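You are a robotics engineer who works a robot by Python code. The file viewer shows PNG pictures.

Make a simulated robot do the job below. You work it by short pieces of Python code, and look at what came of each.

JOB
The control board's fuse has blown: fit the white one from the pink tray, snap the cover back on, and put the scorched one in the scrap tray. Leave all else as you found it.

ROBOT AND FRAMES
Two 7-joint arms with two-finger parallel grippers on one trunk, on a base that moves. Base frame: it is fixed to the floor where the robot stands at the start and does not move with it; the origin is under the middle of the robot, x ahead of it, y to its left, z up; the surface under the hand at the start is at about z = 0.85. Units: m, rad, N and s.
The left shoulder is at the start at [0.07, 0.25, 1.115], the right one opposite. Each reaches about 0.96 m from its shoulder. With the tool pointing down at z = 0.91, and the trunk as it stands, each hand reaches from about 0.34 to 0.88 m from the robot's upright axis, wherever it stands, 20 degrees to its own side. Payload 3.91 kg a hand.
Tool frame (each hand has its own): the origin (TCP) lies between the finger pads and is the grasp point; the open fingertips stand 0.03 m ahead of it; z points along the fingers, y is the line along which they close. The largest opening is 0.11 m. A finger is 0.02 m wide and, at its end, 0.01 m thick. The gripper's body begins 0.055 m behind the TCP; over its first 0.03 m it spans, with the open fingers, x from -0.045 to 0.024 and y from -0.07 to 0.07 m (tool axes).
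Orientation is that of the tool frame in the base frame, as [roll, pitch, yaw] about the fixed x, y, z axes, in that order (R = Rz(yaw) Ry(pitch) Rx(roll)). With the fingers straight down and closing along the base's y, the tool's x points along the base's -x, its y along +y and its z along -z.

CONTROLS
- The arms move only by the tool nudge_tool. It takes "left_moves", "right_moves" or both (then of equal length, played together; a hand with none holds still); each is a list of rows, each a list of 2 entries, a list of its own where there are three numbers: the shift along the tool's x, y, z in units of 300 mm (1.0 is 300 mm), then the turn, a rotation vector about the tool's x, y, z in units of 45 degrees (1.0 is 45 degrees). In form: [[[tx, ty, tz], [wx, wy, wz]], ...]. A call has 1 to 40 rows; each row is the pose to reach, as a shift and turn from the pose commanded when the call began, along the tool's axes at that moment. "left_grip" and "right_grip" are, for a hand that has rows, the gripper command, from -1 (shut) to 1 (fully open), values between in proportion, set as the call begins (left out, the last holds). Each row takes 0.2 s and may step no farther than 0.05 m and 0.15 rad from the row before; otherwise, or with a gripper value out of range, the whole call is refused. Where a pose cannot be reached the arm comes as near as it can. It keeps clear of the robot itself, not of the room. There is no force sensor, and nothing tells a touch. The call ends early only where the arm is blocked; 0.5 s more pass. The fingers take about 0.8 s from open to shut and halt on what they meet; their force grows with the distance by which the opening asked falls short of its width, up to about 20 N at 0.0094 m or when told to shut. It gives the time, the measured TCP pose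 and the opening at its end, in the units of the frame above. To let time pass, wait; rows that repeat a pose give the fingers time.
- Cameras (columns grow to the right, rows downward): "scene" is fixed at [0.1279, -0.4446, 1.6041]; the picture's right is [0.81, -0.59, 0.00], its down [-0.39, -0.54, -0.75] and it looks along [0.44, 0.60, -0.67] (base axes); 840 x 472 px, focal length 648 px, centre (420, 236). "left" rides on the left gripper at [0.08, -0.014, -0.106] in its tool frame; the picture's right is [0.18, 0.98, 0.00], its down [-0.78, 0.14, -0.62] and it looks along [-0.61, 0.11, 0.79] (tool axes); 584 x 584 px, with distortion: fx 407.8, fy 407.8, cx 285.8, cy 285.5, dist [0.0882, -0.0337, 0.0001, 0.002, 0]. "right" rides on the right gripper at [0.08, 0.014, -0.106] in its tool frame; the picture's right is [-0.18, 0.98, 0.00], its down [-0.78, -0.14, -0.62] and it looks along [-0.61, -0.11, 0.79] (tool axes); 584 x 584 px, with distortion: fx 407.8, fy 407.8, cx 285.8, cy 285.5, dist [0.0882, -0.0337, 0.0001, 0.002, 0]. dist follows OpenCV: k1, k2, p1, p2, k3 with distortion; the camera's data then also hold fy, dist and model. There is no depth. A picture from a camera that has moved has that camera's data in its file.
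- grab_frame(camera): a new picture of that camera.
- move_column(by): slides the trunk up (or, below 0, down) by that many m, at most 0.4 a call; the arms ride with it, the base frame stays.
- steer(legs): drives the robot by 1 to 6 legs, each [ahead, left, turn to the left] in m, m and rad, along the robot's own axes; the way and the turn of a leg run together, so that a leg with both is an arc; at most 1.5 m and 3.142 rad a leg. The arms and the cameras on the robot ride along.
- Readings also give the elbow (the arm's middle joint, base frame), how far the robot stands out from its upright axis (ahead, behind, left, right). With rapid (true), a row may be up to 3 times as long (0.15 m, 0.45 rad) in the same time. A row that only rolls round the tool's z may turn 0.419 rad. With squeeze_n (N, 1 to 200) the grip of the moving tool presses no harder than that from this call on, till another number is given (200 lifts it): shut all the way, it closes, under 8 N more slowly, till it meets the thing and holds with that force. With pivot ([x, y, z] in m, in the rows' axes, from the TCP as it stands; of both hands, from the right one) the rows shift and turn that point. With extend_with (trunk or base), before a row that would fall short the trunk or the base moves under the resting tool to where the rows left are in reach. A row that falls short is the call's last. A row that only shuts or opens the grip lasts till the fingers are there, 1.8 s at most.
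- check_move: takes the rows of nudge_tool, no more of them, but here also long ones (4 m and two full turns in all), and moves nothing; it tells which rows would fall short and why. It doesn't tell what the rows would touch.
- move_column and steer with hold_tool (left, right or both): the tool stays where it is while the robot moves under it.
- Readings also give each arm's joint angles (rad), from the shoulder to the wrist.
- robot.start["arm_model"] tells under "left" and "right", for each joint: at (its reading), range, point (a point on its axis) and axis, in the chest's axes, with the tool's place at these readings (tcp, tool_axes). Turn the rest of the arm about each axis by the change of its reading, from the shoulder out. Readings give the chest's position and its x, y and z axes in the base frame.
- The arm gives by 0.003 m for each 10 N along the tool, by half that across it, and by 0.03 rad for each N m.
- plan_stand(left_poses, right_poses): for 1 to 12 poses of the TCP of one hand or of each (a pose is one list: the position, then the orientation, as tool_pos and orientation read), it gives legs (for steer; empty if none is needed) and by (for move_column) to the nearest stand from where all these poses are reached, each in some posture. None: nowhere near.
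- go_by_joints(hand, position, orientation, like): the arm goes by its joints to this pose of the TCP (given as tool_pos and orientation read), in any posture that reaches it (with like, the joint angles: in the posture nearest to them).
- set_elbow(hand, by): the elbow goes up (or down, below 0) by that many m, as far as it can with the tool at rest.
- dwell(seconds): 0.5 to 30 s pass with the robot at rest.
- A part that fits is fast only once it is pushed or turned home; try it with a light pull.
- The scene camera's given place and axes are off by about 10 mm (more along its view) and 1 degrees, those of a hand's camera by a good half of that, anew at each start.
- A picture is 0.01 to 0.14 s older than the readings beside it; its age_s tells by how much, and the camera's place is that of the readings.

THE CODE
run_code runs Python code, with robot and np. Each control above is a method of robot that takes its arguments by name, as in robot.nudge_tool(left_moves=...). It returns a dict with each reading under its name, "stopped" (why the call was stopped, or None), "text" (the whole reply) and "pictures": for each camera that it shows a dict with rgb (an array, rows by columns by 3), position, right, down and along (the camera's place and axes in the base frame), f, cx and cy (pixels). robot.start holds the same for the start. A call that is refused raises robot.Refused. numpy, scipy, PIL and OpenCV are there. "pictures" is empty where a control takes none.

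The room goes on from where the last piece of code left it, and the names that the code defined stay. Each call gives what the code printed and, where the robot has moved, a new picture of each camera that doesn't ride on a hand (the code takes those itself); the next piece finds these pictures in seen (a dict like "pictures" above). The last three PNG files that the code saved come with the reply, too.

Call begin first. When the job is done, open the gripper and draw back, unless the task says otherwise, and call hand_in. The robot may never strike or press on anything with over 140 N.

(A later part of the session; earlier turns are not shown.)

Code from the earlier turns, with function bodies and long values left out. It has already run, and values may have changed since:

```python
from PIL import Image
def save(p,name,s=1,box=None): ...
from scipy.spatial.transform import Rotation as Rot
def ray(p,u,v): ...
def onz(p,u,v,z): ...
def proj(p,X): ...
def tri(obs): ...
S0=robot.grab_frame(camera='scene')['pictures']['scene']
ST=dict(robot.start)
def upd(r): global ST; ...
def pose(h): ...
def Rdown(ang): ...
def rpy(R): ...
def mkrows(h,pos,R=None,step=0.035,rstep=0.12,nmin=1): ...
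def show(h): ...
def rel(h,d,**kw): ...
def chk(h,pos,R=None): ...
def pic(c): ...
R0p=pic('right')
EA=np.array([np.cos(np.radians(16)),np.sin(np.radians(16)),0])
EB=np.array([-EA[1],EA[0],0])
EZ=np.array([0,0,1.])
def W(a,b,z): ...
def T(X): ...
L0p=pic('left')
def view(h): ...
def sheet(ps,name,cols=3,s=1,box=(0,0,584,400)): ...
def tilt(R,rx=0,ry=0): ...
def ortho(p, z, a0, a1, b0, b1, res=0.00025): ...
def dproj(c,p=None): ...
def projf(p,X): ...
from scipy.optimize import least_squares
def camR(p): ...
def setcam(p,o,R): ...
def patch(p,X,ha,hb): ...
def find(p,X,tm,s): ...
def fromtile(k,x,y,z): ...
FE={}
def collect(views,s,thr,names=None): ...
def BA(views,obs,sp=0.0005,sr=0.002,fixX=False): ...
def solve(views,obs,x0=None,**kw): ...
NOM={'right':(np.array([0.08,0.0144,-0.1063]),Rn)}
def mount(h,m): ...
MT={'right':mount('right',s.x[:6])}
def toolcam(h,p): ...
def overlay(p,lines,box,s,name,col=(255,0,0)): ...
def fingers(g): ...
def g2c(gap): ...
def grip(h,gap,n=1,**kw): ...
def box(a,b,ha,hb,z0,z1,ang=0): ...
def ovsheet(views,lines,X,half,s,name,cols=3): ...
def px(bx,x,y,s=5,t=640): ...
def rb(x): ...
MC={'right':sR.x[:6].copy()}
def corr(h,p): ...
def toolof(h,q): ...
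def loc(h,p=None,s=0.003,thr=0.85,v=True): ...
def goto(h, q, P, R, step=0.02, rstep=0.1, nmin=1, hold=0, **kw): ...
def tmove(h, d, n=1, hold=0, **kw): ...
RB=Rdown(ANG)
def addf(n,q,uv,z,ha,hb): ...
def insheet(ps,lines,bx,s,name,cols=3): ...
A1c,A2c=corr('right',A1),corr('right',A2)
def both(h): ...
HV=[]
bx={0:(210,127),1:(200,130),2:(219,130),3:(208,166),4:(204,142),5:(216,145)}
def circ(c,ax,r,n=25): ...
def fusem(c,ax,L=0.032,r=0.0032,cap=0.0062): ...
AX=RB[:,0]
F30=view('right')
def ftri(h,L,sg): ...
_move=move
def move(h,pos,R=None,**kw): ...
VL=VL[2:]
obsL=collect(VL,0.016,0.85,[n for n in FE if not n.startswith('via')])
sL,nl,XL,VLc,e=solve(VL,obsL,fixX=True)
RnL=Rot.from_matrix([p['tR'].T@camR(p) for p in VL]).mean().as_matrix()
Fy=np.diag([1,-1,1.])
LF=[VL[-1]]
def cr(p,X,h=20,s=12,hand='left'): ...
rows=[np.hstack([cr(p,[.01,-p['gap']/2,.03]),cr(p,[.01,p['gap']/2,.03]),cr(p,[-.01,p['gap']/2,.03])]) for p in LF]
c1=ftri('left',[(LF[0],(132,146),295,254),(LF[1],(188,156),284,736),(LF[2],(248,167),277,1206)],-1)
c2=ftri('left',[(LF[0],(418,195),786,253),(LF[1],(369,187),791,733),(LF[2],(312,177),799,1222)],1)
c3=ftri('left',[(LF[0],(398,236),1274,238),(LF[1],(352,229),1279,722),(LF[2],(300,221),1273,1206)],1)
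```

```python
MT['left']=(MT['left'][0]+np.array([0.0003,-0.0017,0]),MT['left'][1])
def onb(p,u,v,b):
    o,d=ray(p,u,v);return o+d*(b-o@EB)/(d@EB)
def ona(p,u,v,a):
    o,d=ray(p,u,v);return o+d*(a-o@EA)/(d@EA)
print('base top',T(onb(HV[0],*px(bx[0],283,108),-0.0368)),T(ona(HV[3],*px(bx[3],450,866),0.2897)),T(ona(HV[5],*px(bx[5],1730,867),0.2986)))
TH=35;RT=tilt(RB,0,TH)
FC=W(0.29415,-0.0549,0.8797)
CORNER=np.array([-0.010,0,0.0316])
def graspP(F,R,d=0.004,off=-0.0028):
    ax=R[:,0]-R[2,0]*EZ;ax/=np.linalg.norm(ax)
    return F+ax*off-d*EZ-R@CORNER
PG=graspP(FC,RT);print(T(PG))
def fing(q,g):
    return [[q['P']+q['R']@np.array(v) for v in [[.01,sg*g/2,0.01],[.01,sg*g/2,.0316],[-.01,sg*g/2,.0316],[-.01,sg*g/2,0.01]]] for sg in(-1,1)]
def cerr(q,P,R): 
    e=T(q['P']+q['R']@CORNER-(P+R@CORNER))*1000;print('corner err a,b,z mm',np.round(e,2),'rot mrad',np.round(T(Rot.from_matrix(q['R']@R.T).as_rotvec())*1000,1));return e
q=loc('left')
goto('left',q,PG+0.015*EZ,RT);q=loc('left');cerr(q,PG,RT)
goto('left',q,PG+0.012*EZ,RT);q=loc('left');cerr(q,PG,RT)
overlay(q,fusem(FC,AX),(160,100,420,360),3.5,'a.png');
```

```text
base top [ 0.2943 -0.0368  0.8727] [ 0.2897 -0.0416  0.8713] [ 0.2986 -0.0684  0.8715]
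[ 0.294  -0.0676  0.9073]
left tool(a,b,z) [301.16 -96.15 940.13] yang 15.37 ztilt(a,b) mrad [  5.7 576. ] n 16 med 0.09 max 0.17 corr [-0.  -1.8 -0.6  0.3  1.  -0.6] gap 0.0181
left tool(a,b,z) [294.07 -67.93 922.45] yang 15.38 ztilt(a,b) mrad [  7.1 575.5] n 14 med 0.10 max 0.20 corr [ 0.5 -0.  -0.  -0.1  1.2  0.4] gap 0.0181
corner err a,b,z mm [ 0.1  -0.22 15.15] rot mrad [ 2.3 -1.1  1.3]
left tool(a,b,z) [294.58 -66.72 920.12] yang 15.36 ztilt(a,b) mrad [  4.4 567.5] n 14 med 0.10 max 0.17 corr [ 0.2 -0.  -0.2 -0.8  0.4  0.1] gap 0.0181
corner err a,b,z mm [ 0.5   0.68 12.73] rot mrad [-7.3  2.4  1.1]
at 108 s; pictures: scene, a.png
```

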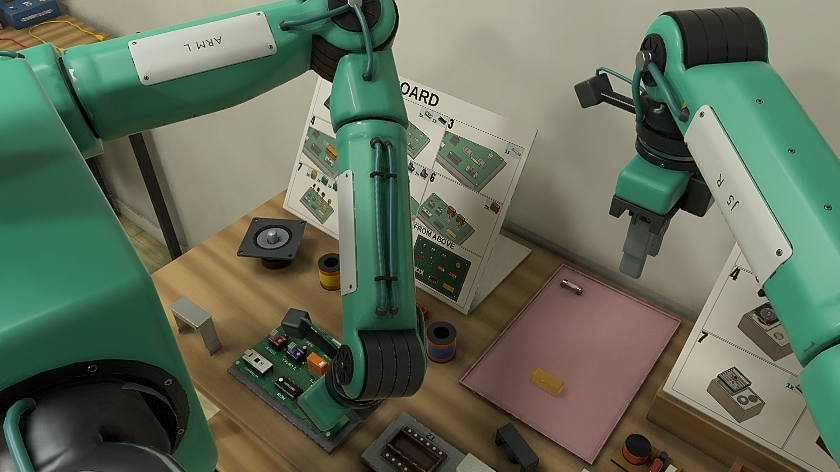

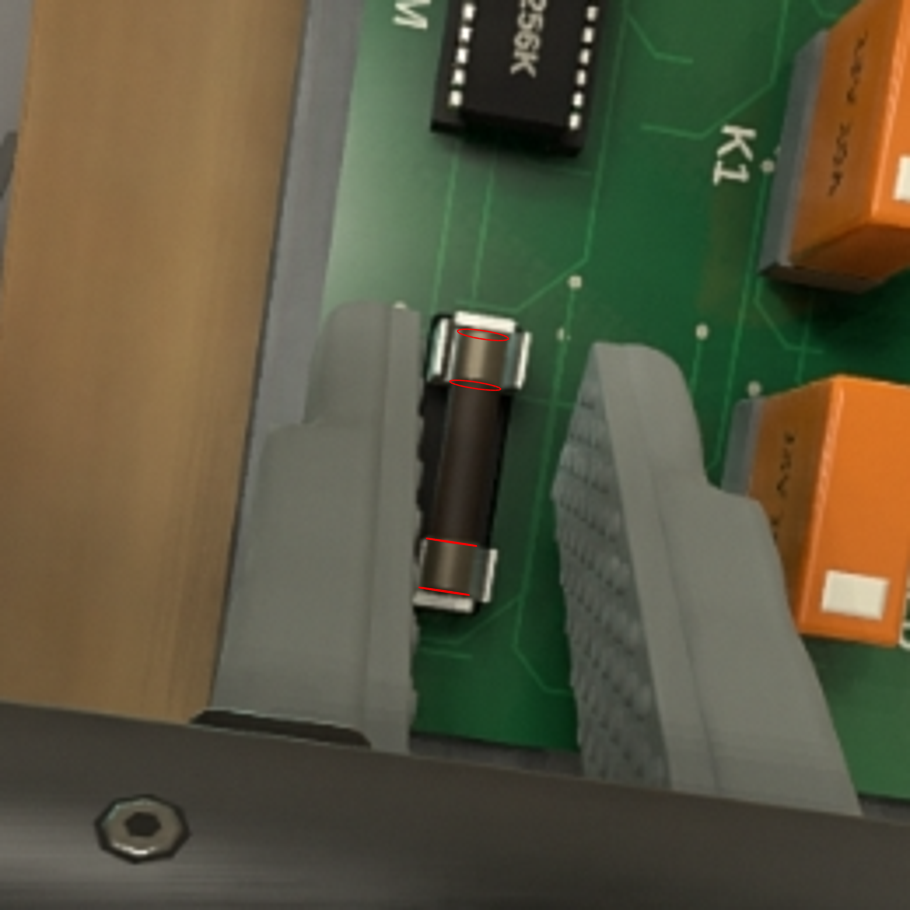

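```python
def wmove(h,q,d,n=1,hold=0,**kw):
    # shift given in table axes (a,b,z), in mm
    return tmove(h,q['R'].T@W(*(np.array(d,float)/1000)),n=n,hold=hold,**kw)
e=cerr(q,PG,RT)
wmove('left',q,[-e[0]*.7,-e[1]*.7,-8],n=2);q=loc('left');e=cerr(q,PG,RT)
wmove('left',q,[-e[0]*.7,-e[1]*.7,-e[2]],n=2);q=loc('left');e=cerr(q,PG,RT)
overlay(q,fusem(FC,AX),(160,100,420,360),3.5,'a.png');
```

```text
corner err a,b,z mm [ 0.5   0.68 12.73] rot mrad [-7.3  2.4  1.1]
left tool(a,b,z) [292.27 -67.7  912.35] yang 15.38 ztilt(a,b) mrad [  4.1 567.2] n 14 med 0.09 max 0.19 corr [ 0.1 -1.1  0.2 -0.2  0.5 -0.8] gap 0.0181
corner err a,b,z mm [-1.82 -0.31  4.96] rot mrad [-7.7  2.6  1.4]
left tool(a,b,z) [294.25 -67.51 907.19] yang 15.33 ztilt(a,b) mrad [  3.9 567.5] n 14 med 0.11 max 0.17 corr [-0.9 -2.1 -0.5  0.3  0.4  0.9] gap 0.0181
corner err a,b,z mm [ 0.15 -0.11 -0.2 ] rot mrad [-7.4  3.3  0.6]
at 110 s; pictures: scene, a.png
```

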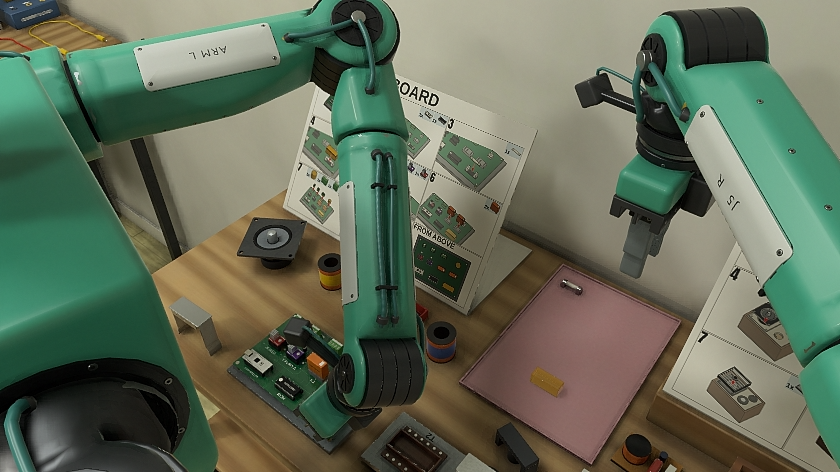

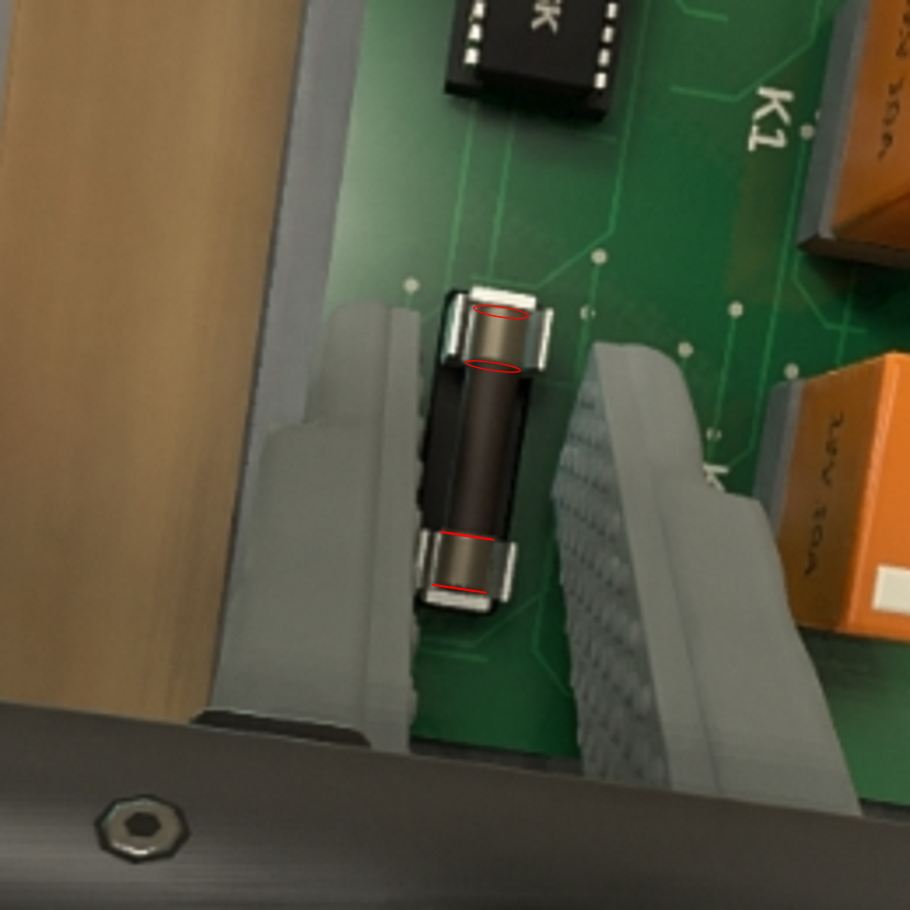

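```python
grip('left',0.0,squeeze_n=16);q=loc('left');e=cerr(q,PG,RT);LG=q
overlay(q,fusem(FC,AX),(160,100,420,360),3.5,'a.png');
```

```text
gap 0.0051 None
left tool(a,b,z) [294.06 -67.33 907.16] yang 15.31 ztilt(a,b) mrad [  1.9 573.5] n 14 med 0.09 max 0.19 corr [ 0.6 -1.4 -0.2  0.1  1.3 -1.1] gap 0.0051
corner err a,b,z mm [-0.13  0.3  -0.16] rot mrad [-0.1  6.1  0.3]
at 111 s; pictures: scene, a.png
```

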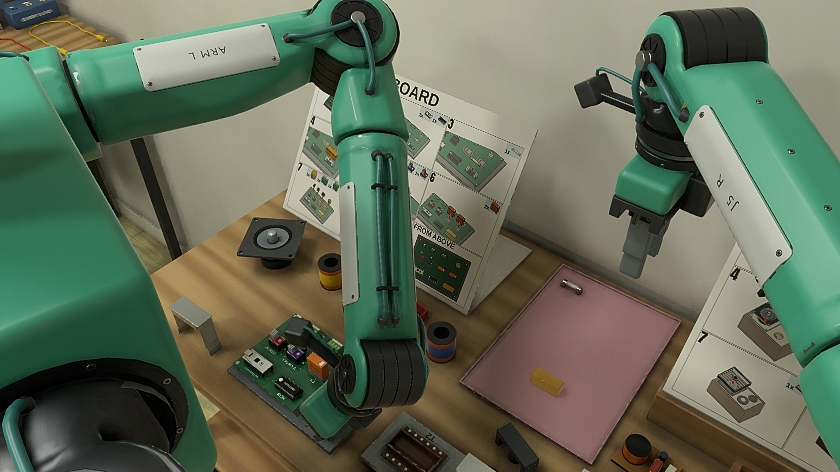

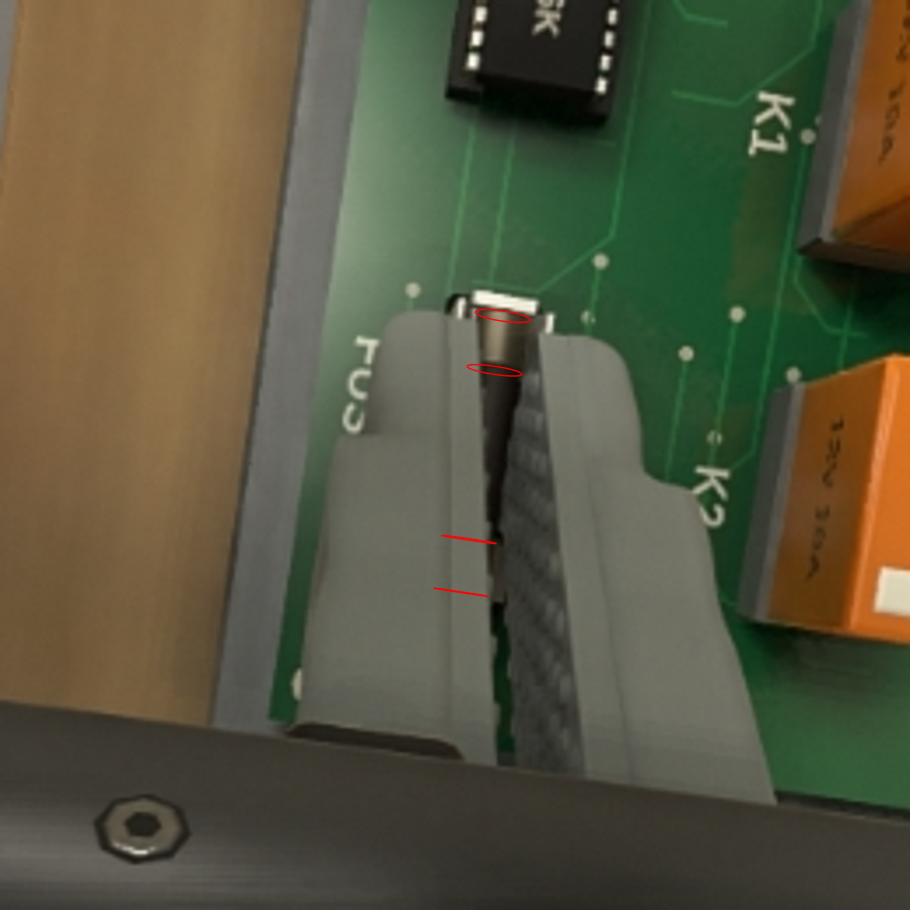

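```python
PS=[LG]
for dz in [2,2,2,3,6]:
    wmove('left',q,[0,0,dz],n=2);q=loc('left');cerr(q,PG,RT);PS.append(q)
insheet(PS,[],(240,160,360,300),4.5,'a.png')
```

```text
left tool(a,b,z) [294.07 -67.26 907.17] yang 15.29 ztilt(a,b) mrad [  1.8 571.9] n 14 med 0.10 max 0.20 corr [ 0.4 -1.7  0.3 -0.2  0.7  0.8] gap 0.0051
corner err a,b,z mm [-0.12  0.31 -0.17] rot mrad [-2.   6.5 -0.2]
left tool(a,b,z) [294.97 -67.55 911.04] yang 15.34 ztilt(a,b) mrad [  1.7 572.1] n 14 med 0.09 max 0.16 corr [-0.  -1.7 -0.3 -1.2  1.9 -1.1] gap 0.0051
corner err a,b,z mm [0.78 0.02 3.7 ] rot mrad [-1.8  5.9  0.7]
left tool(a,b,z) [294.5  -67.07 912.59] yang 15.32 ztilt(a,b) mrad [  1.8 571.6] n 14 med 0.08 max 0.14 corr [-0.3 -1.2  0.1  0.4  0.3 -0.5] gap 0.0051
corner err a,b,z mm [0.31 0.48 5.25] rot mrad [-2.4  6.1  0.4]
left tool(a,b,z) [294.84 -67.8  915.46] yang 15.32 ztilt(a,b) mrad [  1.8 571.5] n 14 med 0.07 max 0.18 corr [-0.5 -0.5 -0.1  1.5  0.8  0.4] gap 0.0051
corner err a,b,z mm [ 0.65 -0.25  8.12] rot mrad [-2.5  6.1  0.4]
left tool(a,b,z) [294.19 -67.76 922.47] yang 15.32 ztilt(a,b) mrad [  1.8 571.6] n 15 med 0.09 max 0.14 corr [ 0.5 -2.4 -0.8 -2.4  0.6 -0.2] gap 0.0051
corner err a,b,z mm [-0.   -0.2  15.12] rot mrad [-2.4  6.1  0.4]
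at 114 s; pictures: scene, a.png
```

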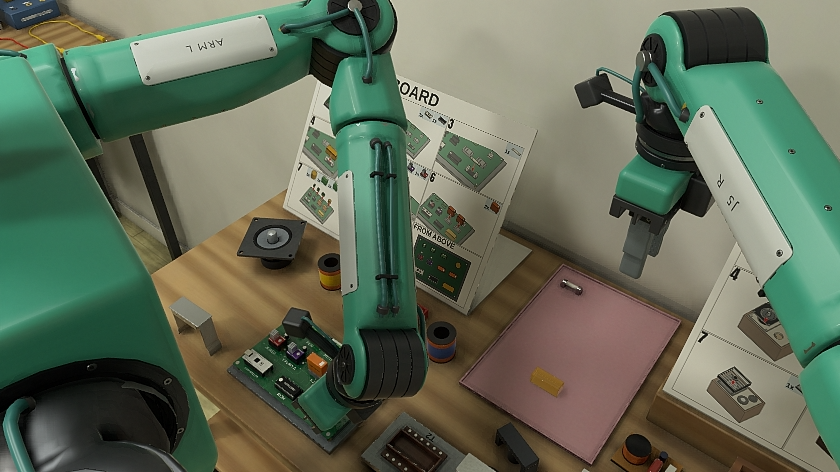

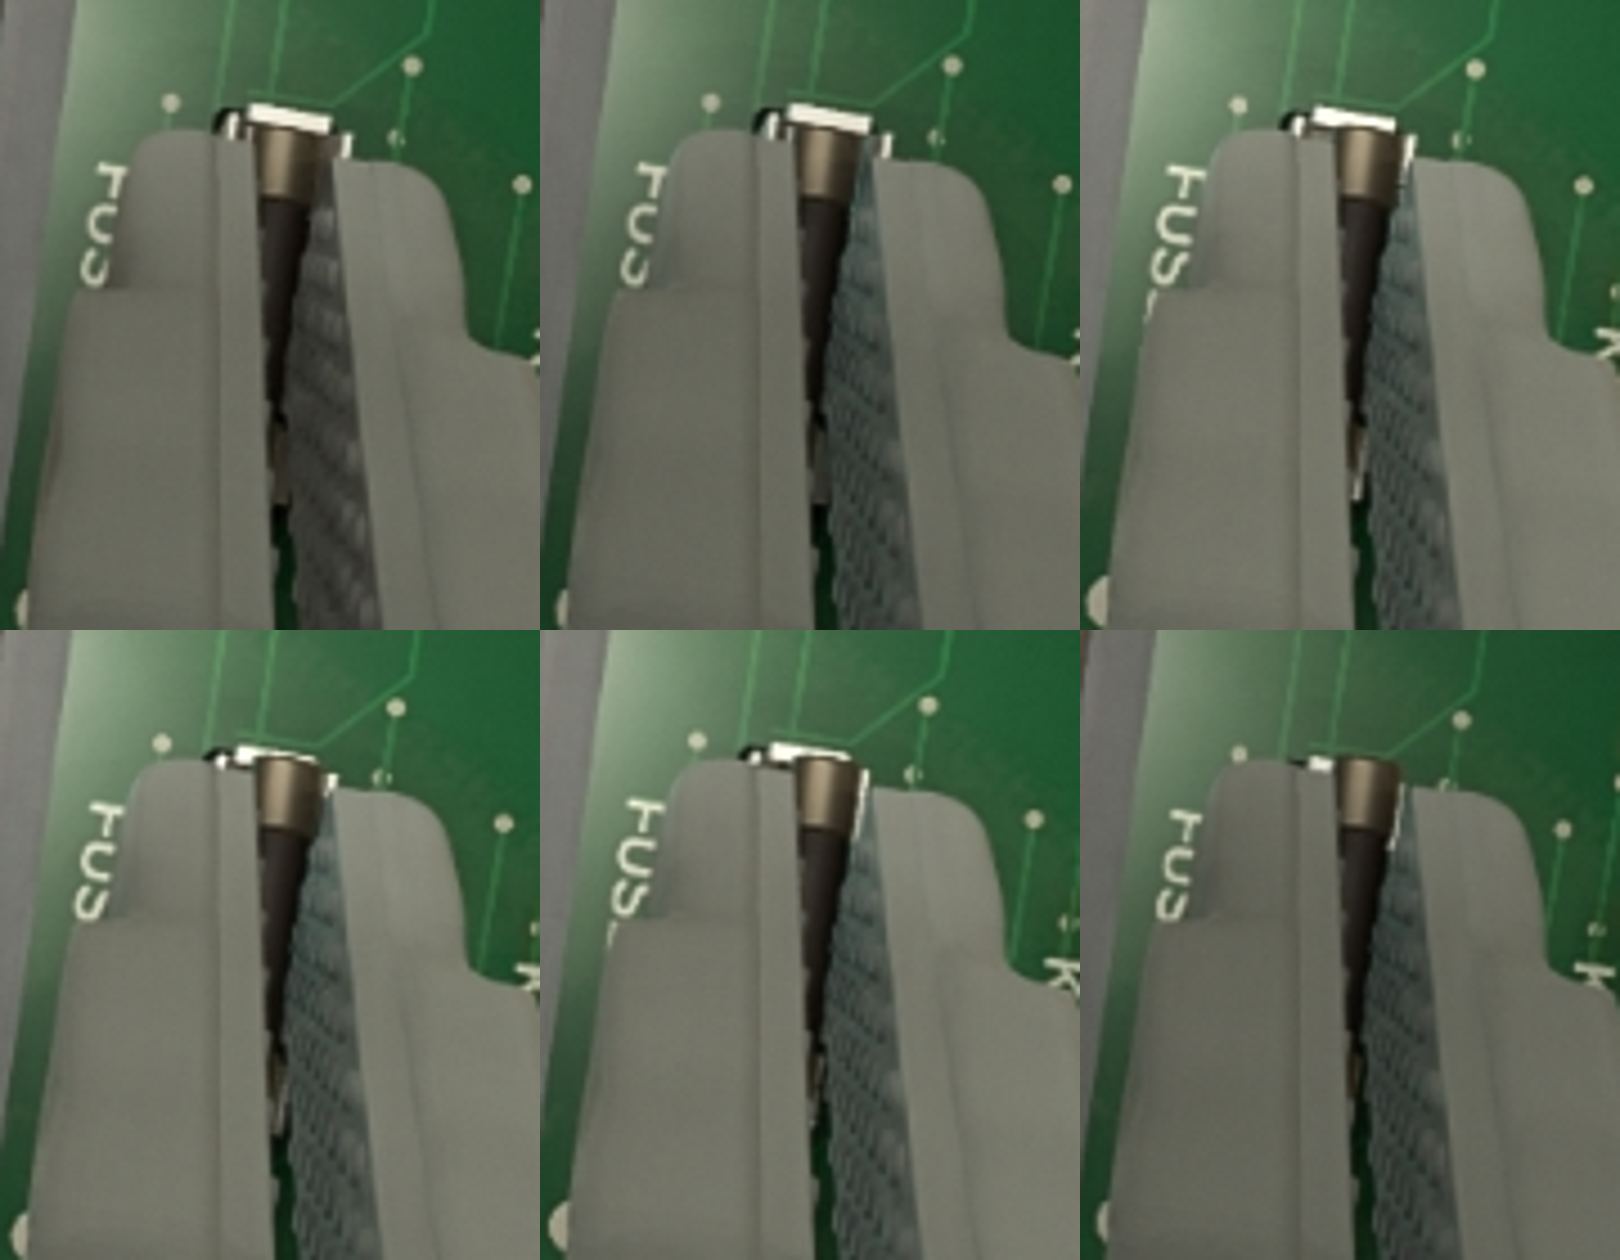

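```python
wmove('left',q,[0,0,70],n=3);q=loc('left');LA=q
chk('left',W(0.42,0.0,1.08),RT)
move('left',W(0.42,0.0,1.08),RT)
chk('left',W(0.47,0.22,1.12),RB)
move('left',W(0.47,0.22,1.12),RB)
LB=view('left');sheet([LA,LB],'a.png',cols=2,s=1.5);print(ST['left_elbow'])
```

```text
left tool(a,b,z) [293.91 -67.34 992.36] yang 15.33 ztilt(a,b) mrad [  1.5 570.3] n 12 med 0.07 max 0.14 corr [ 0.1 -1.1 -0.2 -1.2  0.4 -1.6] gap 0.0051
every row is in reach
left pos [0.4043 0.1172 1.0802] yang 15.35 z [-0.1546  0.5516 -0.8196] gap 0.0051 j [1.963, 0.274, -2.063, 2.063, 1.95, -1.649, 0.3] stopped None
every row is in reach
left pos [0.3891 0.3428 1.1215] yang 15.25 z [ 0.0044  0.0012 -1.    ] gap 0.0051 j [2.182, 1.356, -2.087, 2.365, 1.709, -1.538, -0.33] stopped None
[0.1579, 0.6378, 1.3213]
at 119 s; pictures: scene, a.png
```

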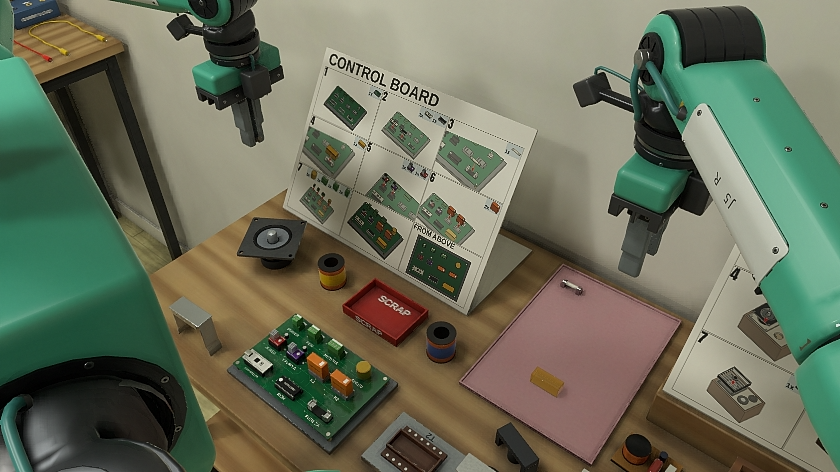

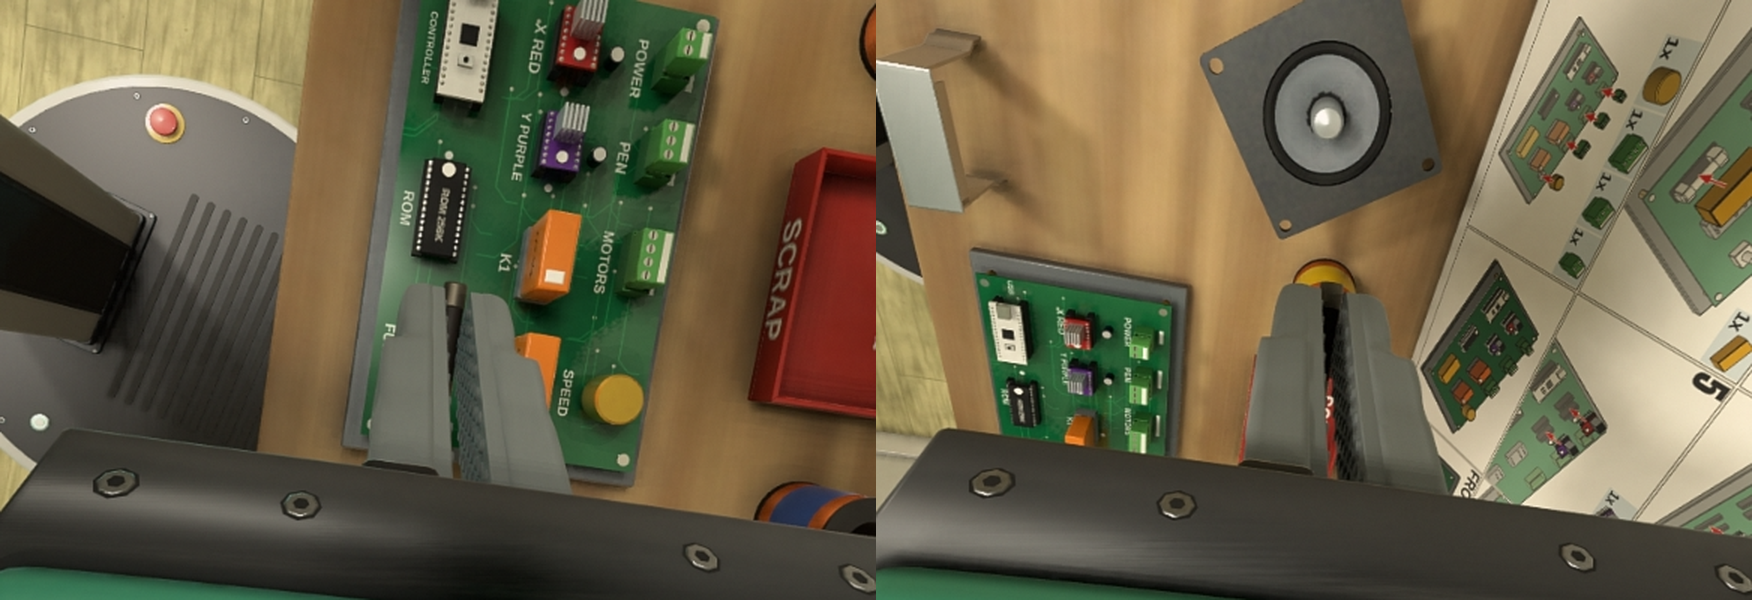

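```python
L0c=corr('left',L0p);save(L0c,'b.png',8,(460,0,584,70))
q=toolcam('right',F30);o,d=ray(q,533,327);print('rail end',o+d*(-0.055-o[2])/d[2])
chk('right',W(0.58,-0.25,1.0),RT)
move('right',W(0.52,-0.26,1.05),RT,grip=g2c(0.06))
WV=[]
for a,b,z in [(0.62,-0.24,0.97),(0.66,-0.235,0.94)]:
    move('right',W(a,b,z),RT);WV.append(both('right'))
sheet(WV,'a.png',cols=2,s=1.5);print(T(np.array(ST['right_elbow'])))
```

```text
rail end [ 0.0235  0.0555 -0.055 ]
every row is in reach
right pos [ 0.5708 -0.1101  1.0493] yang 15.11 z [-0.1474  0.5527 -0.8202] gap 0.0601 j [1.234, 0.735, -1.274, 1.733, -1.33, 1.288, -0.932] stopped None
right pos [ 0.6625 -0.0597  0.9692] yang 15.32 z [-0.1552  0.5523 -0.8191] gap 0.0601 j [1.201, 0.469, -1.325, 1.292, -1.354, 1.264, -1.148] stopped None
cam [ 620.6 -239.2  969.7] read [ 620.4 -240.   969.2] tilt [  2.4 572.9] gap 0.0601
right pos [ 0.6979 -0.0435  0.9434] yang 15.59 z [-0.1554  0.5531 -0.8185] gap 0.0601 j [1.194, 0.354, -1.326, 1.075, -1.351, 1.269, -1.264] stopped None
cam [ 659.8 -234.7  941.7] read [ 658.9 -234.2  943.4] tilt [  5.4 572.6] gap 0.0601
[ 0.3083 -0.473   1.1338]
at 124 s; pictures: scene, b.png, a.png
```

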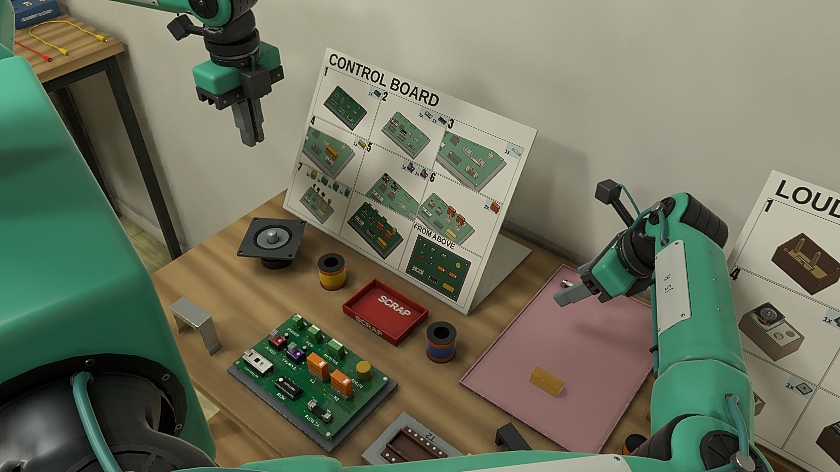

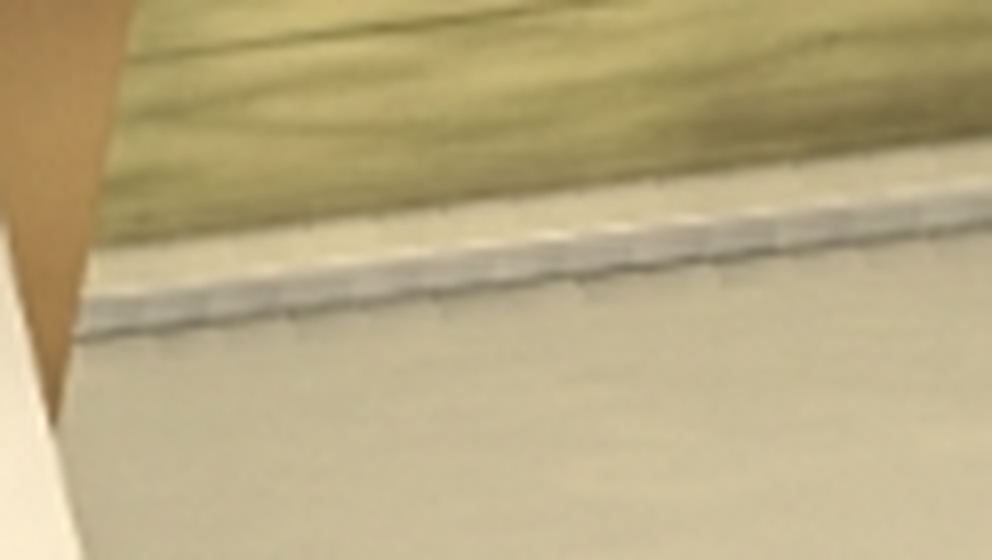

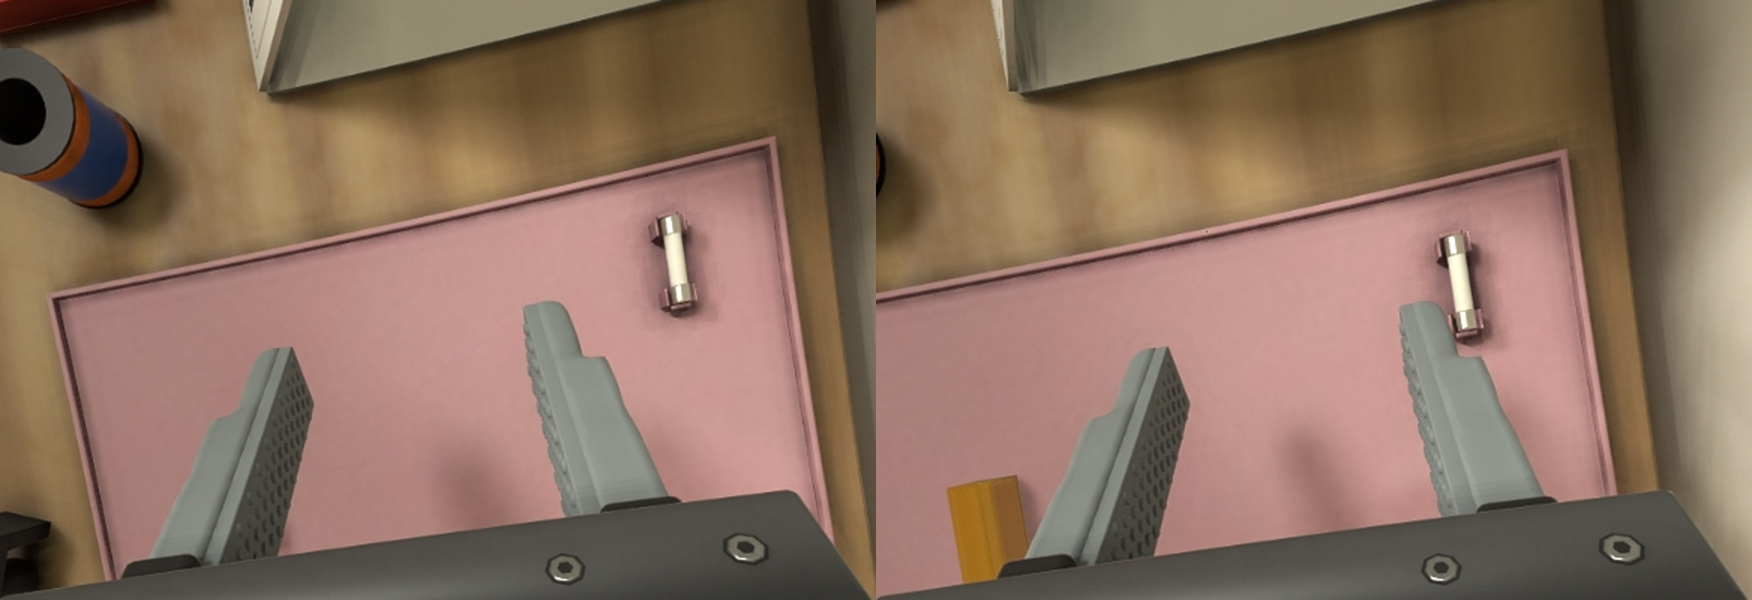

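```python
for u,v in [(100,248),(990,135)]: print('floor',T(onz(L0c,*px((460,0),u,v,8,9999),0)))
Xf=T(onz(L0c,*px((460,0),100,248,8,9999),0));Xt=T(ona(L0c,*px((460,0),90,295,8,9999),Xf[0]));print(Xt,T(onz(L0c,*px((460,0),80,340,8,9999),Xt[2])))
R0c=corr('right',R0p)
X,e=tri([(R0c,160/1.5,298/1.5),(S0,662,393)]);print('poster2 corner',T(X),e)
print('top',T(onb(S0,773,170,T(X)[1])))
print('table edge',T(onz(WV[1],(1617-876)/1.5,150/1.5,0.849)),T(onz(WV[1],(1657-876)/1.5,480/1.5,0.849)))
grip('right',0.02)
move('right',W(0.69,-0.225,0.925),RT);WV.append(both('right'))
ovsheet([A2c]+WV,[],W(.716,-.198,.86),48,6.667,'a.png',cols=2)
print('wrist',T(WV[-1]['P']-0.19*WV[-1]['R'][:,2]),'elbow',T(np.array(ST['right_elbow'])))
```

```text
floor [0.7878 0.6726 0.    ]
floor [0.7905 0.935  0.    ]
[0.7878 0.6467 0.0701] [0.7992 0.6461 0.0701]
poster2 corner [ 0.578  -0.4075  0.8955] [0.1, 0.1]
top [ 0.745  -0.4075  1.1538]
table edge [ 0.7764 -0.1621  0.849 ] [ 0.7749 -0.2779  0.849 ]
gap 0.0197 None
right pos [ 0.7262 -0.0243  0.9247] yang 15.22 z [-0.1485  0.5524 -0.8202] gap 0.0197 j [1.201, 0.237, -1.325, 0.869, -1.347, 1.274, -1.356] stopped None
cam [ 691.4 -224.1  923.4] read [ 691.4 -223.5  924.7] tilt [ 11.2 571.7] gap 0.0197
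(295, 210, 391, 306) (401, 128, 497, 224) (339, 141, 435, 237) (281, 169, 377, 265) wrist [ 0.6893 -0.3327  1.0793] elbow [ 0.3305 -0.4338  1.1335]
at 126 s; pictures: scene, a.png
```

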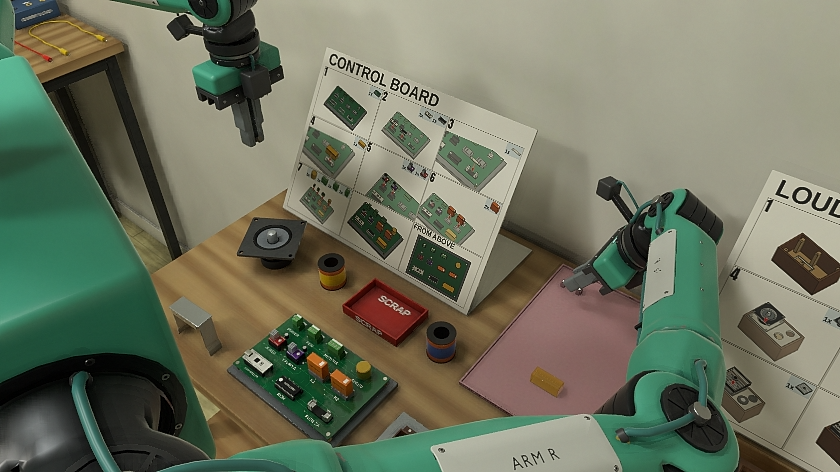

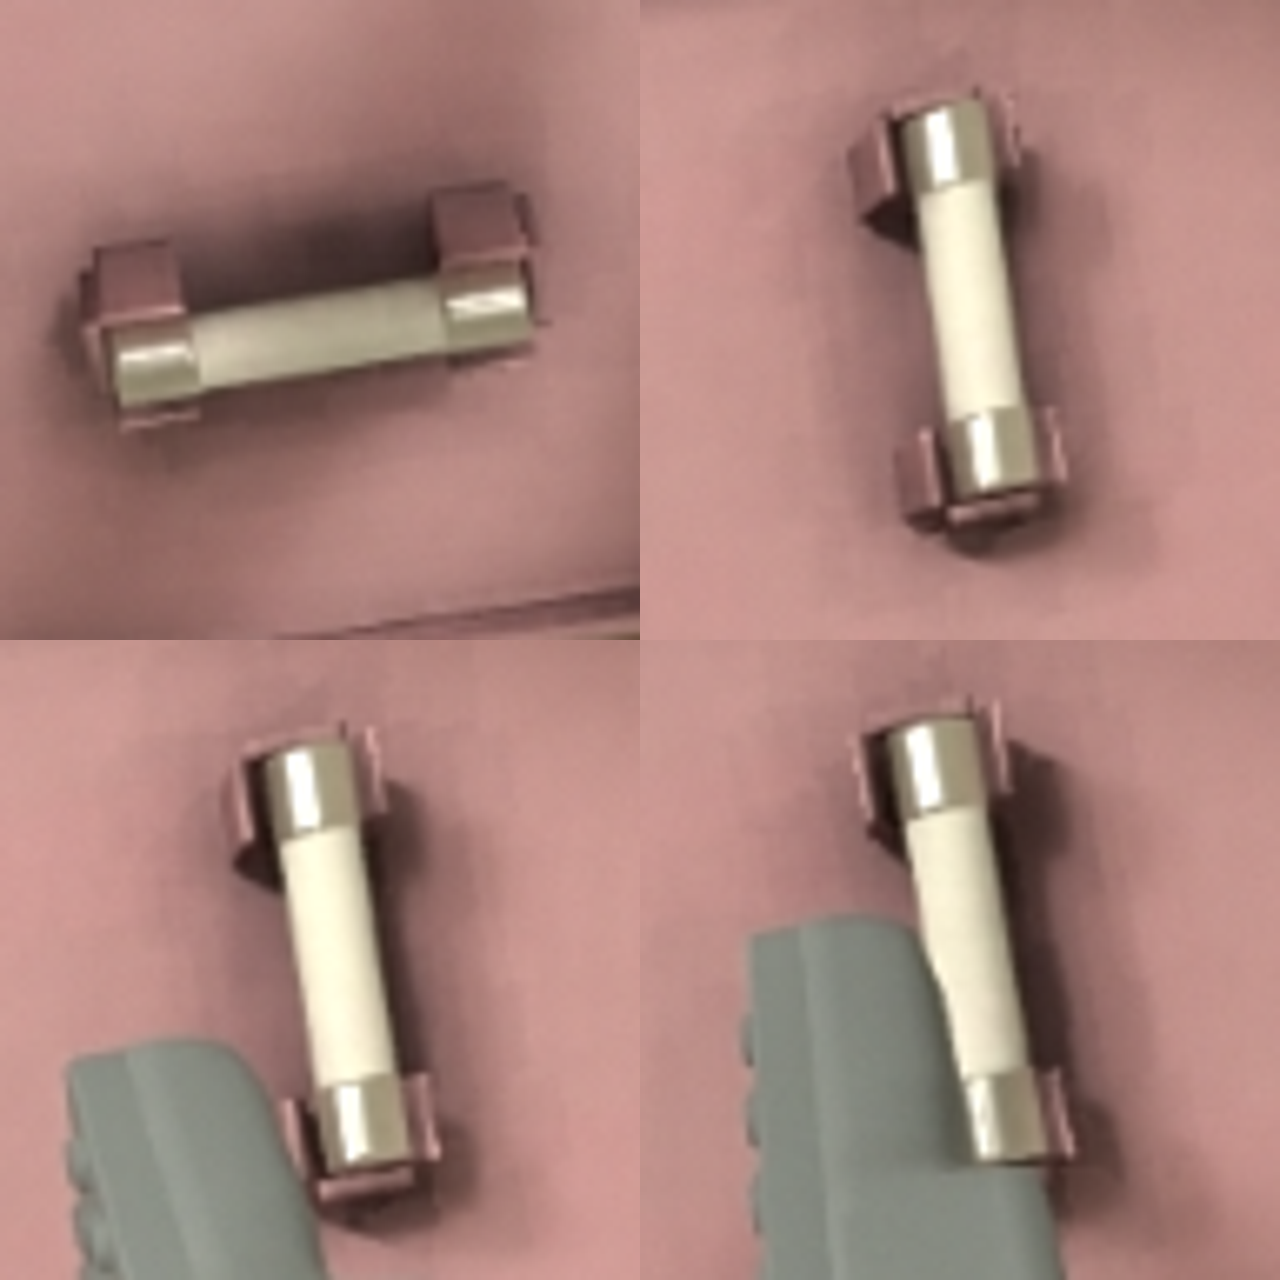

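```python
bw=[(295,210),(401,128),(339,141),(281,169)];vs=[A2c]+WV
ob_p=[(443,314),(958,186),(318,832),(945,812)];ob_m=[(196,355),(987,412),(354,1078),(997,1073)]
def fitfuse(vs,up,um,x0,hb=0.0098,r=0.003):
    def res(x):
        c=x[:3];ax=np.array([np.cos(x[3]),np.sin(x[3]),0]);e=[]
        for p,a,b in zip(vs,up,um):
            for s,uv in((hb,a),(-hb,b)):
                P=c+ax*s;d=p['position']-P;d-=ax*(d@ax);d/=np.linalg.norm(d)
                e.append(projf(p,P+r*d)[0]-uv)
        return np.ravel(e)
    s=least_squares(res,x0,x_scale=.001);return s.x,s.fun
x,f=fitfuse(vs,[px(b,*o,6.667) for b,o in zip(bw,ob_p)],[px(b,*o,6.667) for b,o in zip(bw,ob_m)],np.r_[W(.716,-.198,.86),np.radians(105)])
print(T(x[:3]),np.degrees(x[3])-90,f.round(1))
FW=x[:3].copy();AW=np.degrees(x[3])-90
RW=tilt(Rdown(AW),0,TH);PW=graspP(FW,RW);print(T(PW))
q=WV[-1]
goto('right',q,PW+0.022*EZ,RW,step=0.01);q=both('right');WV.append(q)
overlay(q,fusem(FW,Rdown(AW)[:,0]),(200,140,360,300),6,'a.png');
```

```text
[ 0.7166 -0.1975  0.8601] 16.826261628939704 [ 3.2 -0.2  2.3  0.1 -0.   1.3  0.9  2.1 -0.9 -0.9 -0.2  0.3  0.7  0.8  0.1  1.9]
[ 0.7168 -0.2102  0.8877]
cam [ 718.4 -210.   909.5] read [ 717.9 -209.8  909.5] tilt [ -5.9 575.4] gap 0.0197
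at 127 s; pictures: scene, a.png
```

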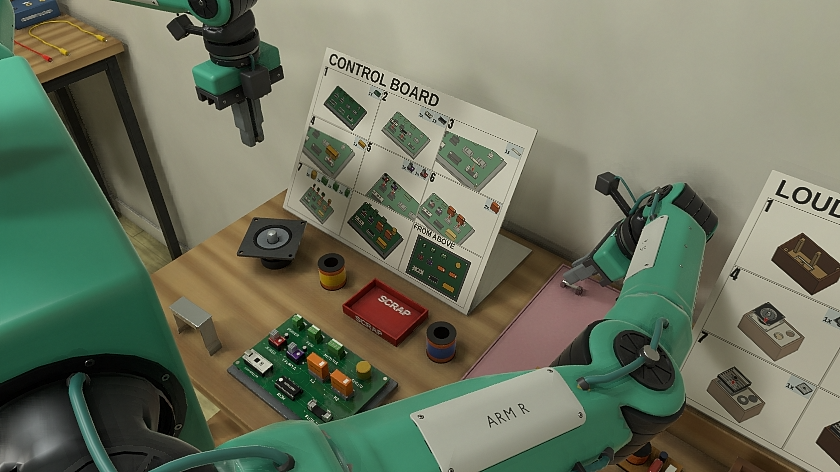

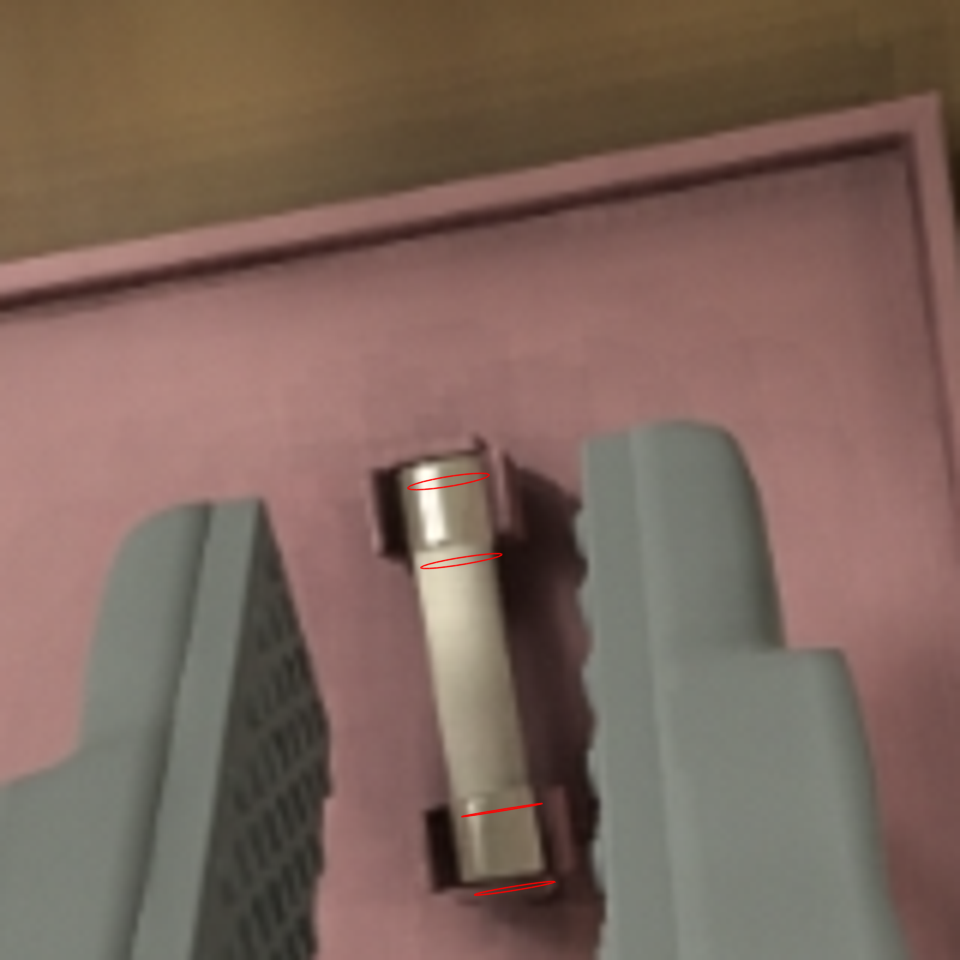

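```python
vs=[A2c]+WV;bw=[(295,210),(401,128),(339,141),(281,169)]
def P_(k,u,v): return px(bw[k],u,v,6.667) if k<4 else px((200,140),u,v,6,9999)
TR={'b_m_out':[(0,93,247),(1,910,517)],'b_m_in':[(0,167,240),(1,897,455)],'b_p_in':[(0,430,191),(1,862,213),(2,233,868)],'b_p_out':[(0,507,181),(1,848,152)],
't_m_out':[(0,104,323),(1,937,503),(4,438,893)],'t_m_in':[(0,187,313),(1,925,430),(2,289,1098),(4,424,814)],'t_p_in':[(0,441,262),(1,891,198),(2,250,842),(3,869,823),(4,383,557)],'t_p_out':[(0,525,250),(1,877,121),(2,236,760),(3,855,735),(4,369,470)],
'f_m_out':[(0,121,428),(1,1064,480),(2,435,1155),(3,1071,1155)],'f_m_in':[(0,200,415),(1,1051,407),(2,423,1073),(3,1057,1070),(4,561,786)],'f_p_in':[(0,449,373),(1,1018,166),(2,383,812),(3,1008,791),(4,519,536)],'f_p_out':[(0,527,362),(1,1005,91),(2,370,728),(3,996,701),(4,506,450)]}
nm=list(TR);ob_p=[(443,314),(958,186),(318,832),(945,812),(455,543)];ob_m=[(196,355),(987,412),(354,1078),(997,1073),(493,795)]
X0=np.array([tri([(vs[k],*P_(k,u,v)) for k,u,v in TR[n]])[0] for n in nm])
def camsW(x):
    out=[]
    for i,p in enumerate(vs):
        d=x[i*6:i*6+6];dR=Rot.from_rotvec(d[3:]).as_matrix();tp=toolof('right',p)[0]
        out.append(setcam(p,tp+dR@(p['position']-tp)+d[:3],dR@camR(p)))
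    return out
def resW(x):
    cs=camsW(x);N=len(vs);X=x[6*N+5:].reshape(-1,3);c=x[6*N:6*N+3];an=x[6*N+3];hb=x[6*N+4];ax=np.array([np.cos(an),np.sin(an),0]);e=[]
    for j,n in enumerate(nm):
        for k,u,v in TR[n]: e+=list((projf(cs[k],X[j])[0]-P_(k,u,v))/0.4)
    for k,p in enumerate(cs):
        for s,uv in((hb,ob_p[k]),(-hb,ob_m[k])):
            P=c+ax*s;d=p['position']-P;d-=ax*(d@ax);d/=np.linalg.norm(d);e+=list((projf(p,P+0.003*d)[0]-P_(k,*uv))/0.3)
    d=x[:6*N].reshape(N,6)
    return np.r_[e,(d[:,:3]/0.0008).ravel(),(d[:,3:]/0.002).ravel()]
sw=least_squares(resW,np.r_[np.zeros(30),FW,np.radians(106),0.0098,X0.ravel()],x_scale=.001)
print(np.round(sw.x[:30].reshape(5,6)*1000,1));print('fuse',T(sw.x[30:33]),np.degrees(sw.x[33])-90,sw.x[34],np.std(sw.fun))
for n,X in zip(nm,sw.x[35:].reshape(-1,3)): print(n,np.round(T(X-sw.x[30:33])*1000,1))
# scorched fuse's bare length for scale
print([np.round(T(onz(HV[1],*px(bx[1],u,v),0.8828))*1000,2) for u,v in[(945,218),(983,431)]])
```

```text
[[-0.4  1.5  0.7  1.1  0.1  0.9]
 [ 0.4 -0.6  0.1 -1.  -0.3 -0.3]
 [-0.4  0.3  0.2  0.5  0.1  0.3]
 [ 0.2 -0.4 -0.4 -0.4 -0.  -0.9]
 [ 0.1 -0.8 -0.6 -0.2 -0.2  0. ]]
fuse [ 0.7165 -0.1973  0.8608] 16.48677359976294 0.009551143967330714 0.7883346128017363
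b_m_out [ -4.4 -16.4 -10.9]
b_m_in [ -5.1 -10.6  -9.2]
b_p_in [-5.3 10.6 -9.6]
b_p_out [-5.9 16.4 -8.5]
t_m_out [ -5.3 -16.3   1.4]
t_m_in [ -5.5 -10.    1.9]
t_p_in [-5.6  9.9  1.1]
t_p_out [-5.7 16.4  1.2]
f_m_out [  4.7 -16.4   1.8]
f_m_in [ 5.  -9.9  0.9]
f_p_in [ 4.7 10.   1.3]
f_p_out [ 4.7 16.4  1.3]
[array([294.77, -45.15, 882.8 ]), array([294.36, -64.67, 882.8 ])]
at 127 s; pictures: none, as the robot has not moved
```

```python
FW=sw.x[30:33].copy();AW=np.degrees(sw.x[33])-90;RW=tilt(Rdown(AW),0,TH);PW=graspP(FW,RW);AXW=Rdown(AW)[:,0]
qc=camsW(sw.x)[4]
FEB=FE;FE={}
addf('capP',qc,P_(4,447,510),0.8625,5.5,6)
addf('capM',qc,P_(4,498,825),0.8625,4.8,5)
addf('corner',qc,P_(4,915,125),0.857,5,5)
FEW=FE
q=loc('right',thr=0.7);e=cerr(q,PW,RW)
wmove('right',q,[-e[0],-e[1],-11],n=3);q=loc('right',thr=0.7);e=cerr(q,PW,RW)
i1=overlay(q,fusem(FW,AXW),(200,140,360,300),6,None)
wmove('right',q,[-e[0]*.8,-e[1]*.8,-(e[2]-4)],n=2);q=loc('right',thr=0.7);e=cerr(q,PW,RW)
i2=overlay(q,fusem(FW,AXW),(200,140,360,300),6,None)
Image.fromarray(np.hstack([i1,i2])).save('a.png')
```

```text
right tool(a,b,z) [ 718.35 -210.81  909.06] yang 16.67 ztilt(a,b) mrad [ -6. 575.] n 3 med 0.03 max 0.05 corr [ 0.2 -0.8 -0.5 -0.5  0.  -0. ] gap 0.0197
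corner err a,b,z mm [ 1.75 -0.73 20.7 ] rot mrad [ 1.8 -0.8  3.1]
right tool(a,b,z) [ 715.17 -209.42  898.54] yang 16.66 ztilt(a,b) mrad [ -6.1 575.4] n 3 med 0.04 max 0.06 corr [ 0.1  1.   0.   0.4 -0.1 -0. ] gap 0.0197
corner err a,b,z mm [-1.43  0.68 10.19] rot mrad [ 2.3 -0.6  3. ]
right tool(a,b,z) [ 716.66 -209.78  892.59] yang 16.67 ztilt(a,b) mrad [ -5.6 575.1] n 3 med 0.07 max 0.14 corr [-0.7  0.1 -0.  -0.   0.1 -0.8] gap 0.0197
corner err a,b,z mm [0.08 0.31 4.24] rot mrad [ 1.9 -1.3  3.2]
at 129 s; pictures: scene, a.png
```

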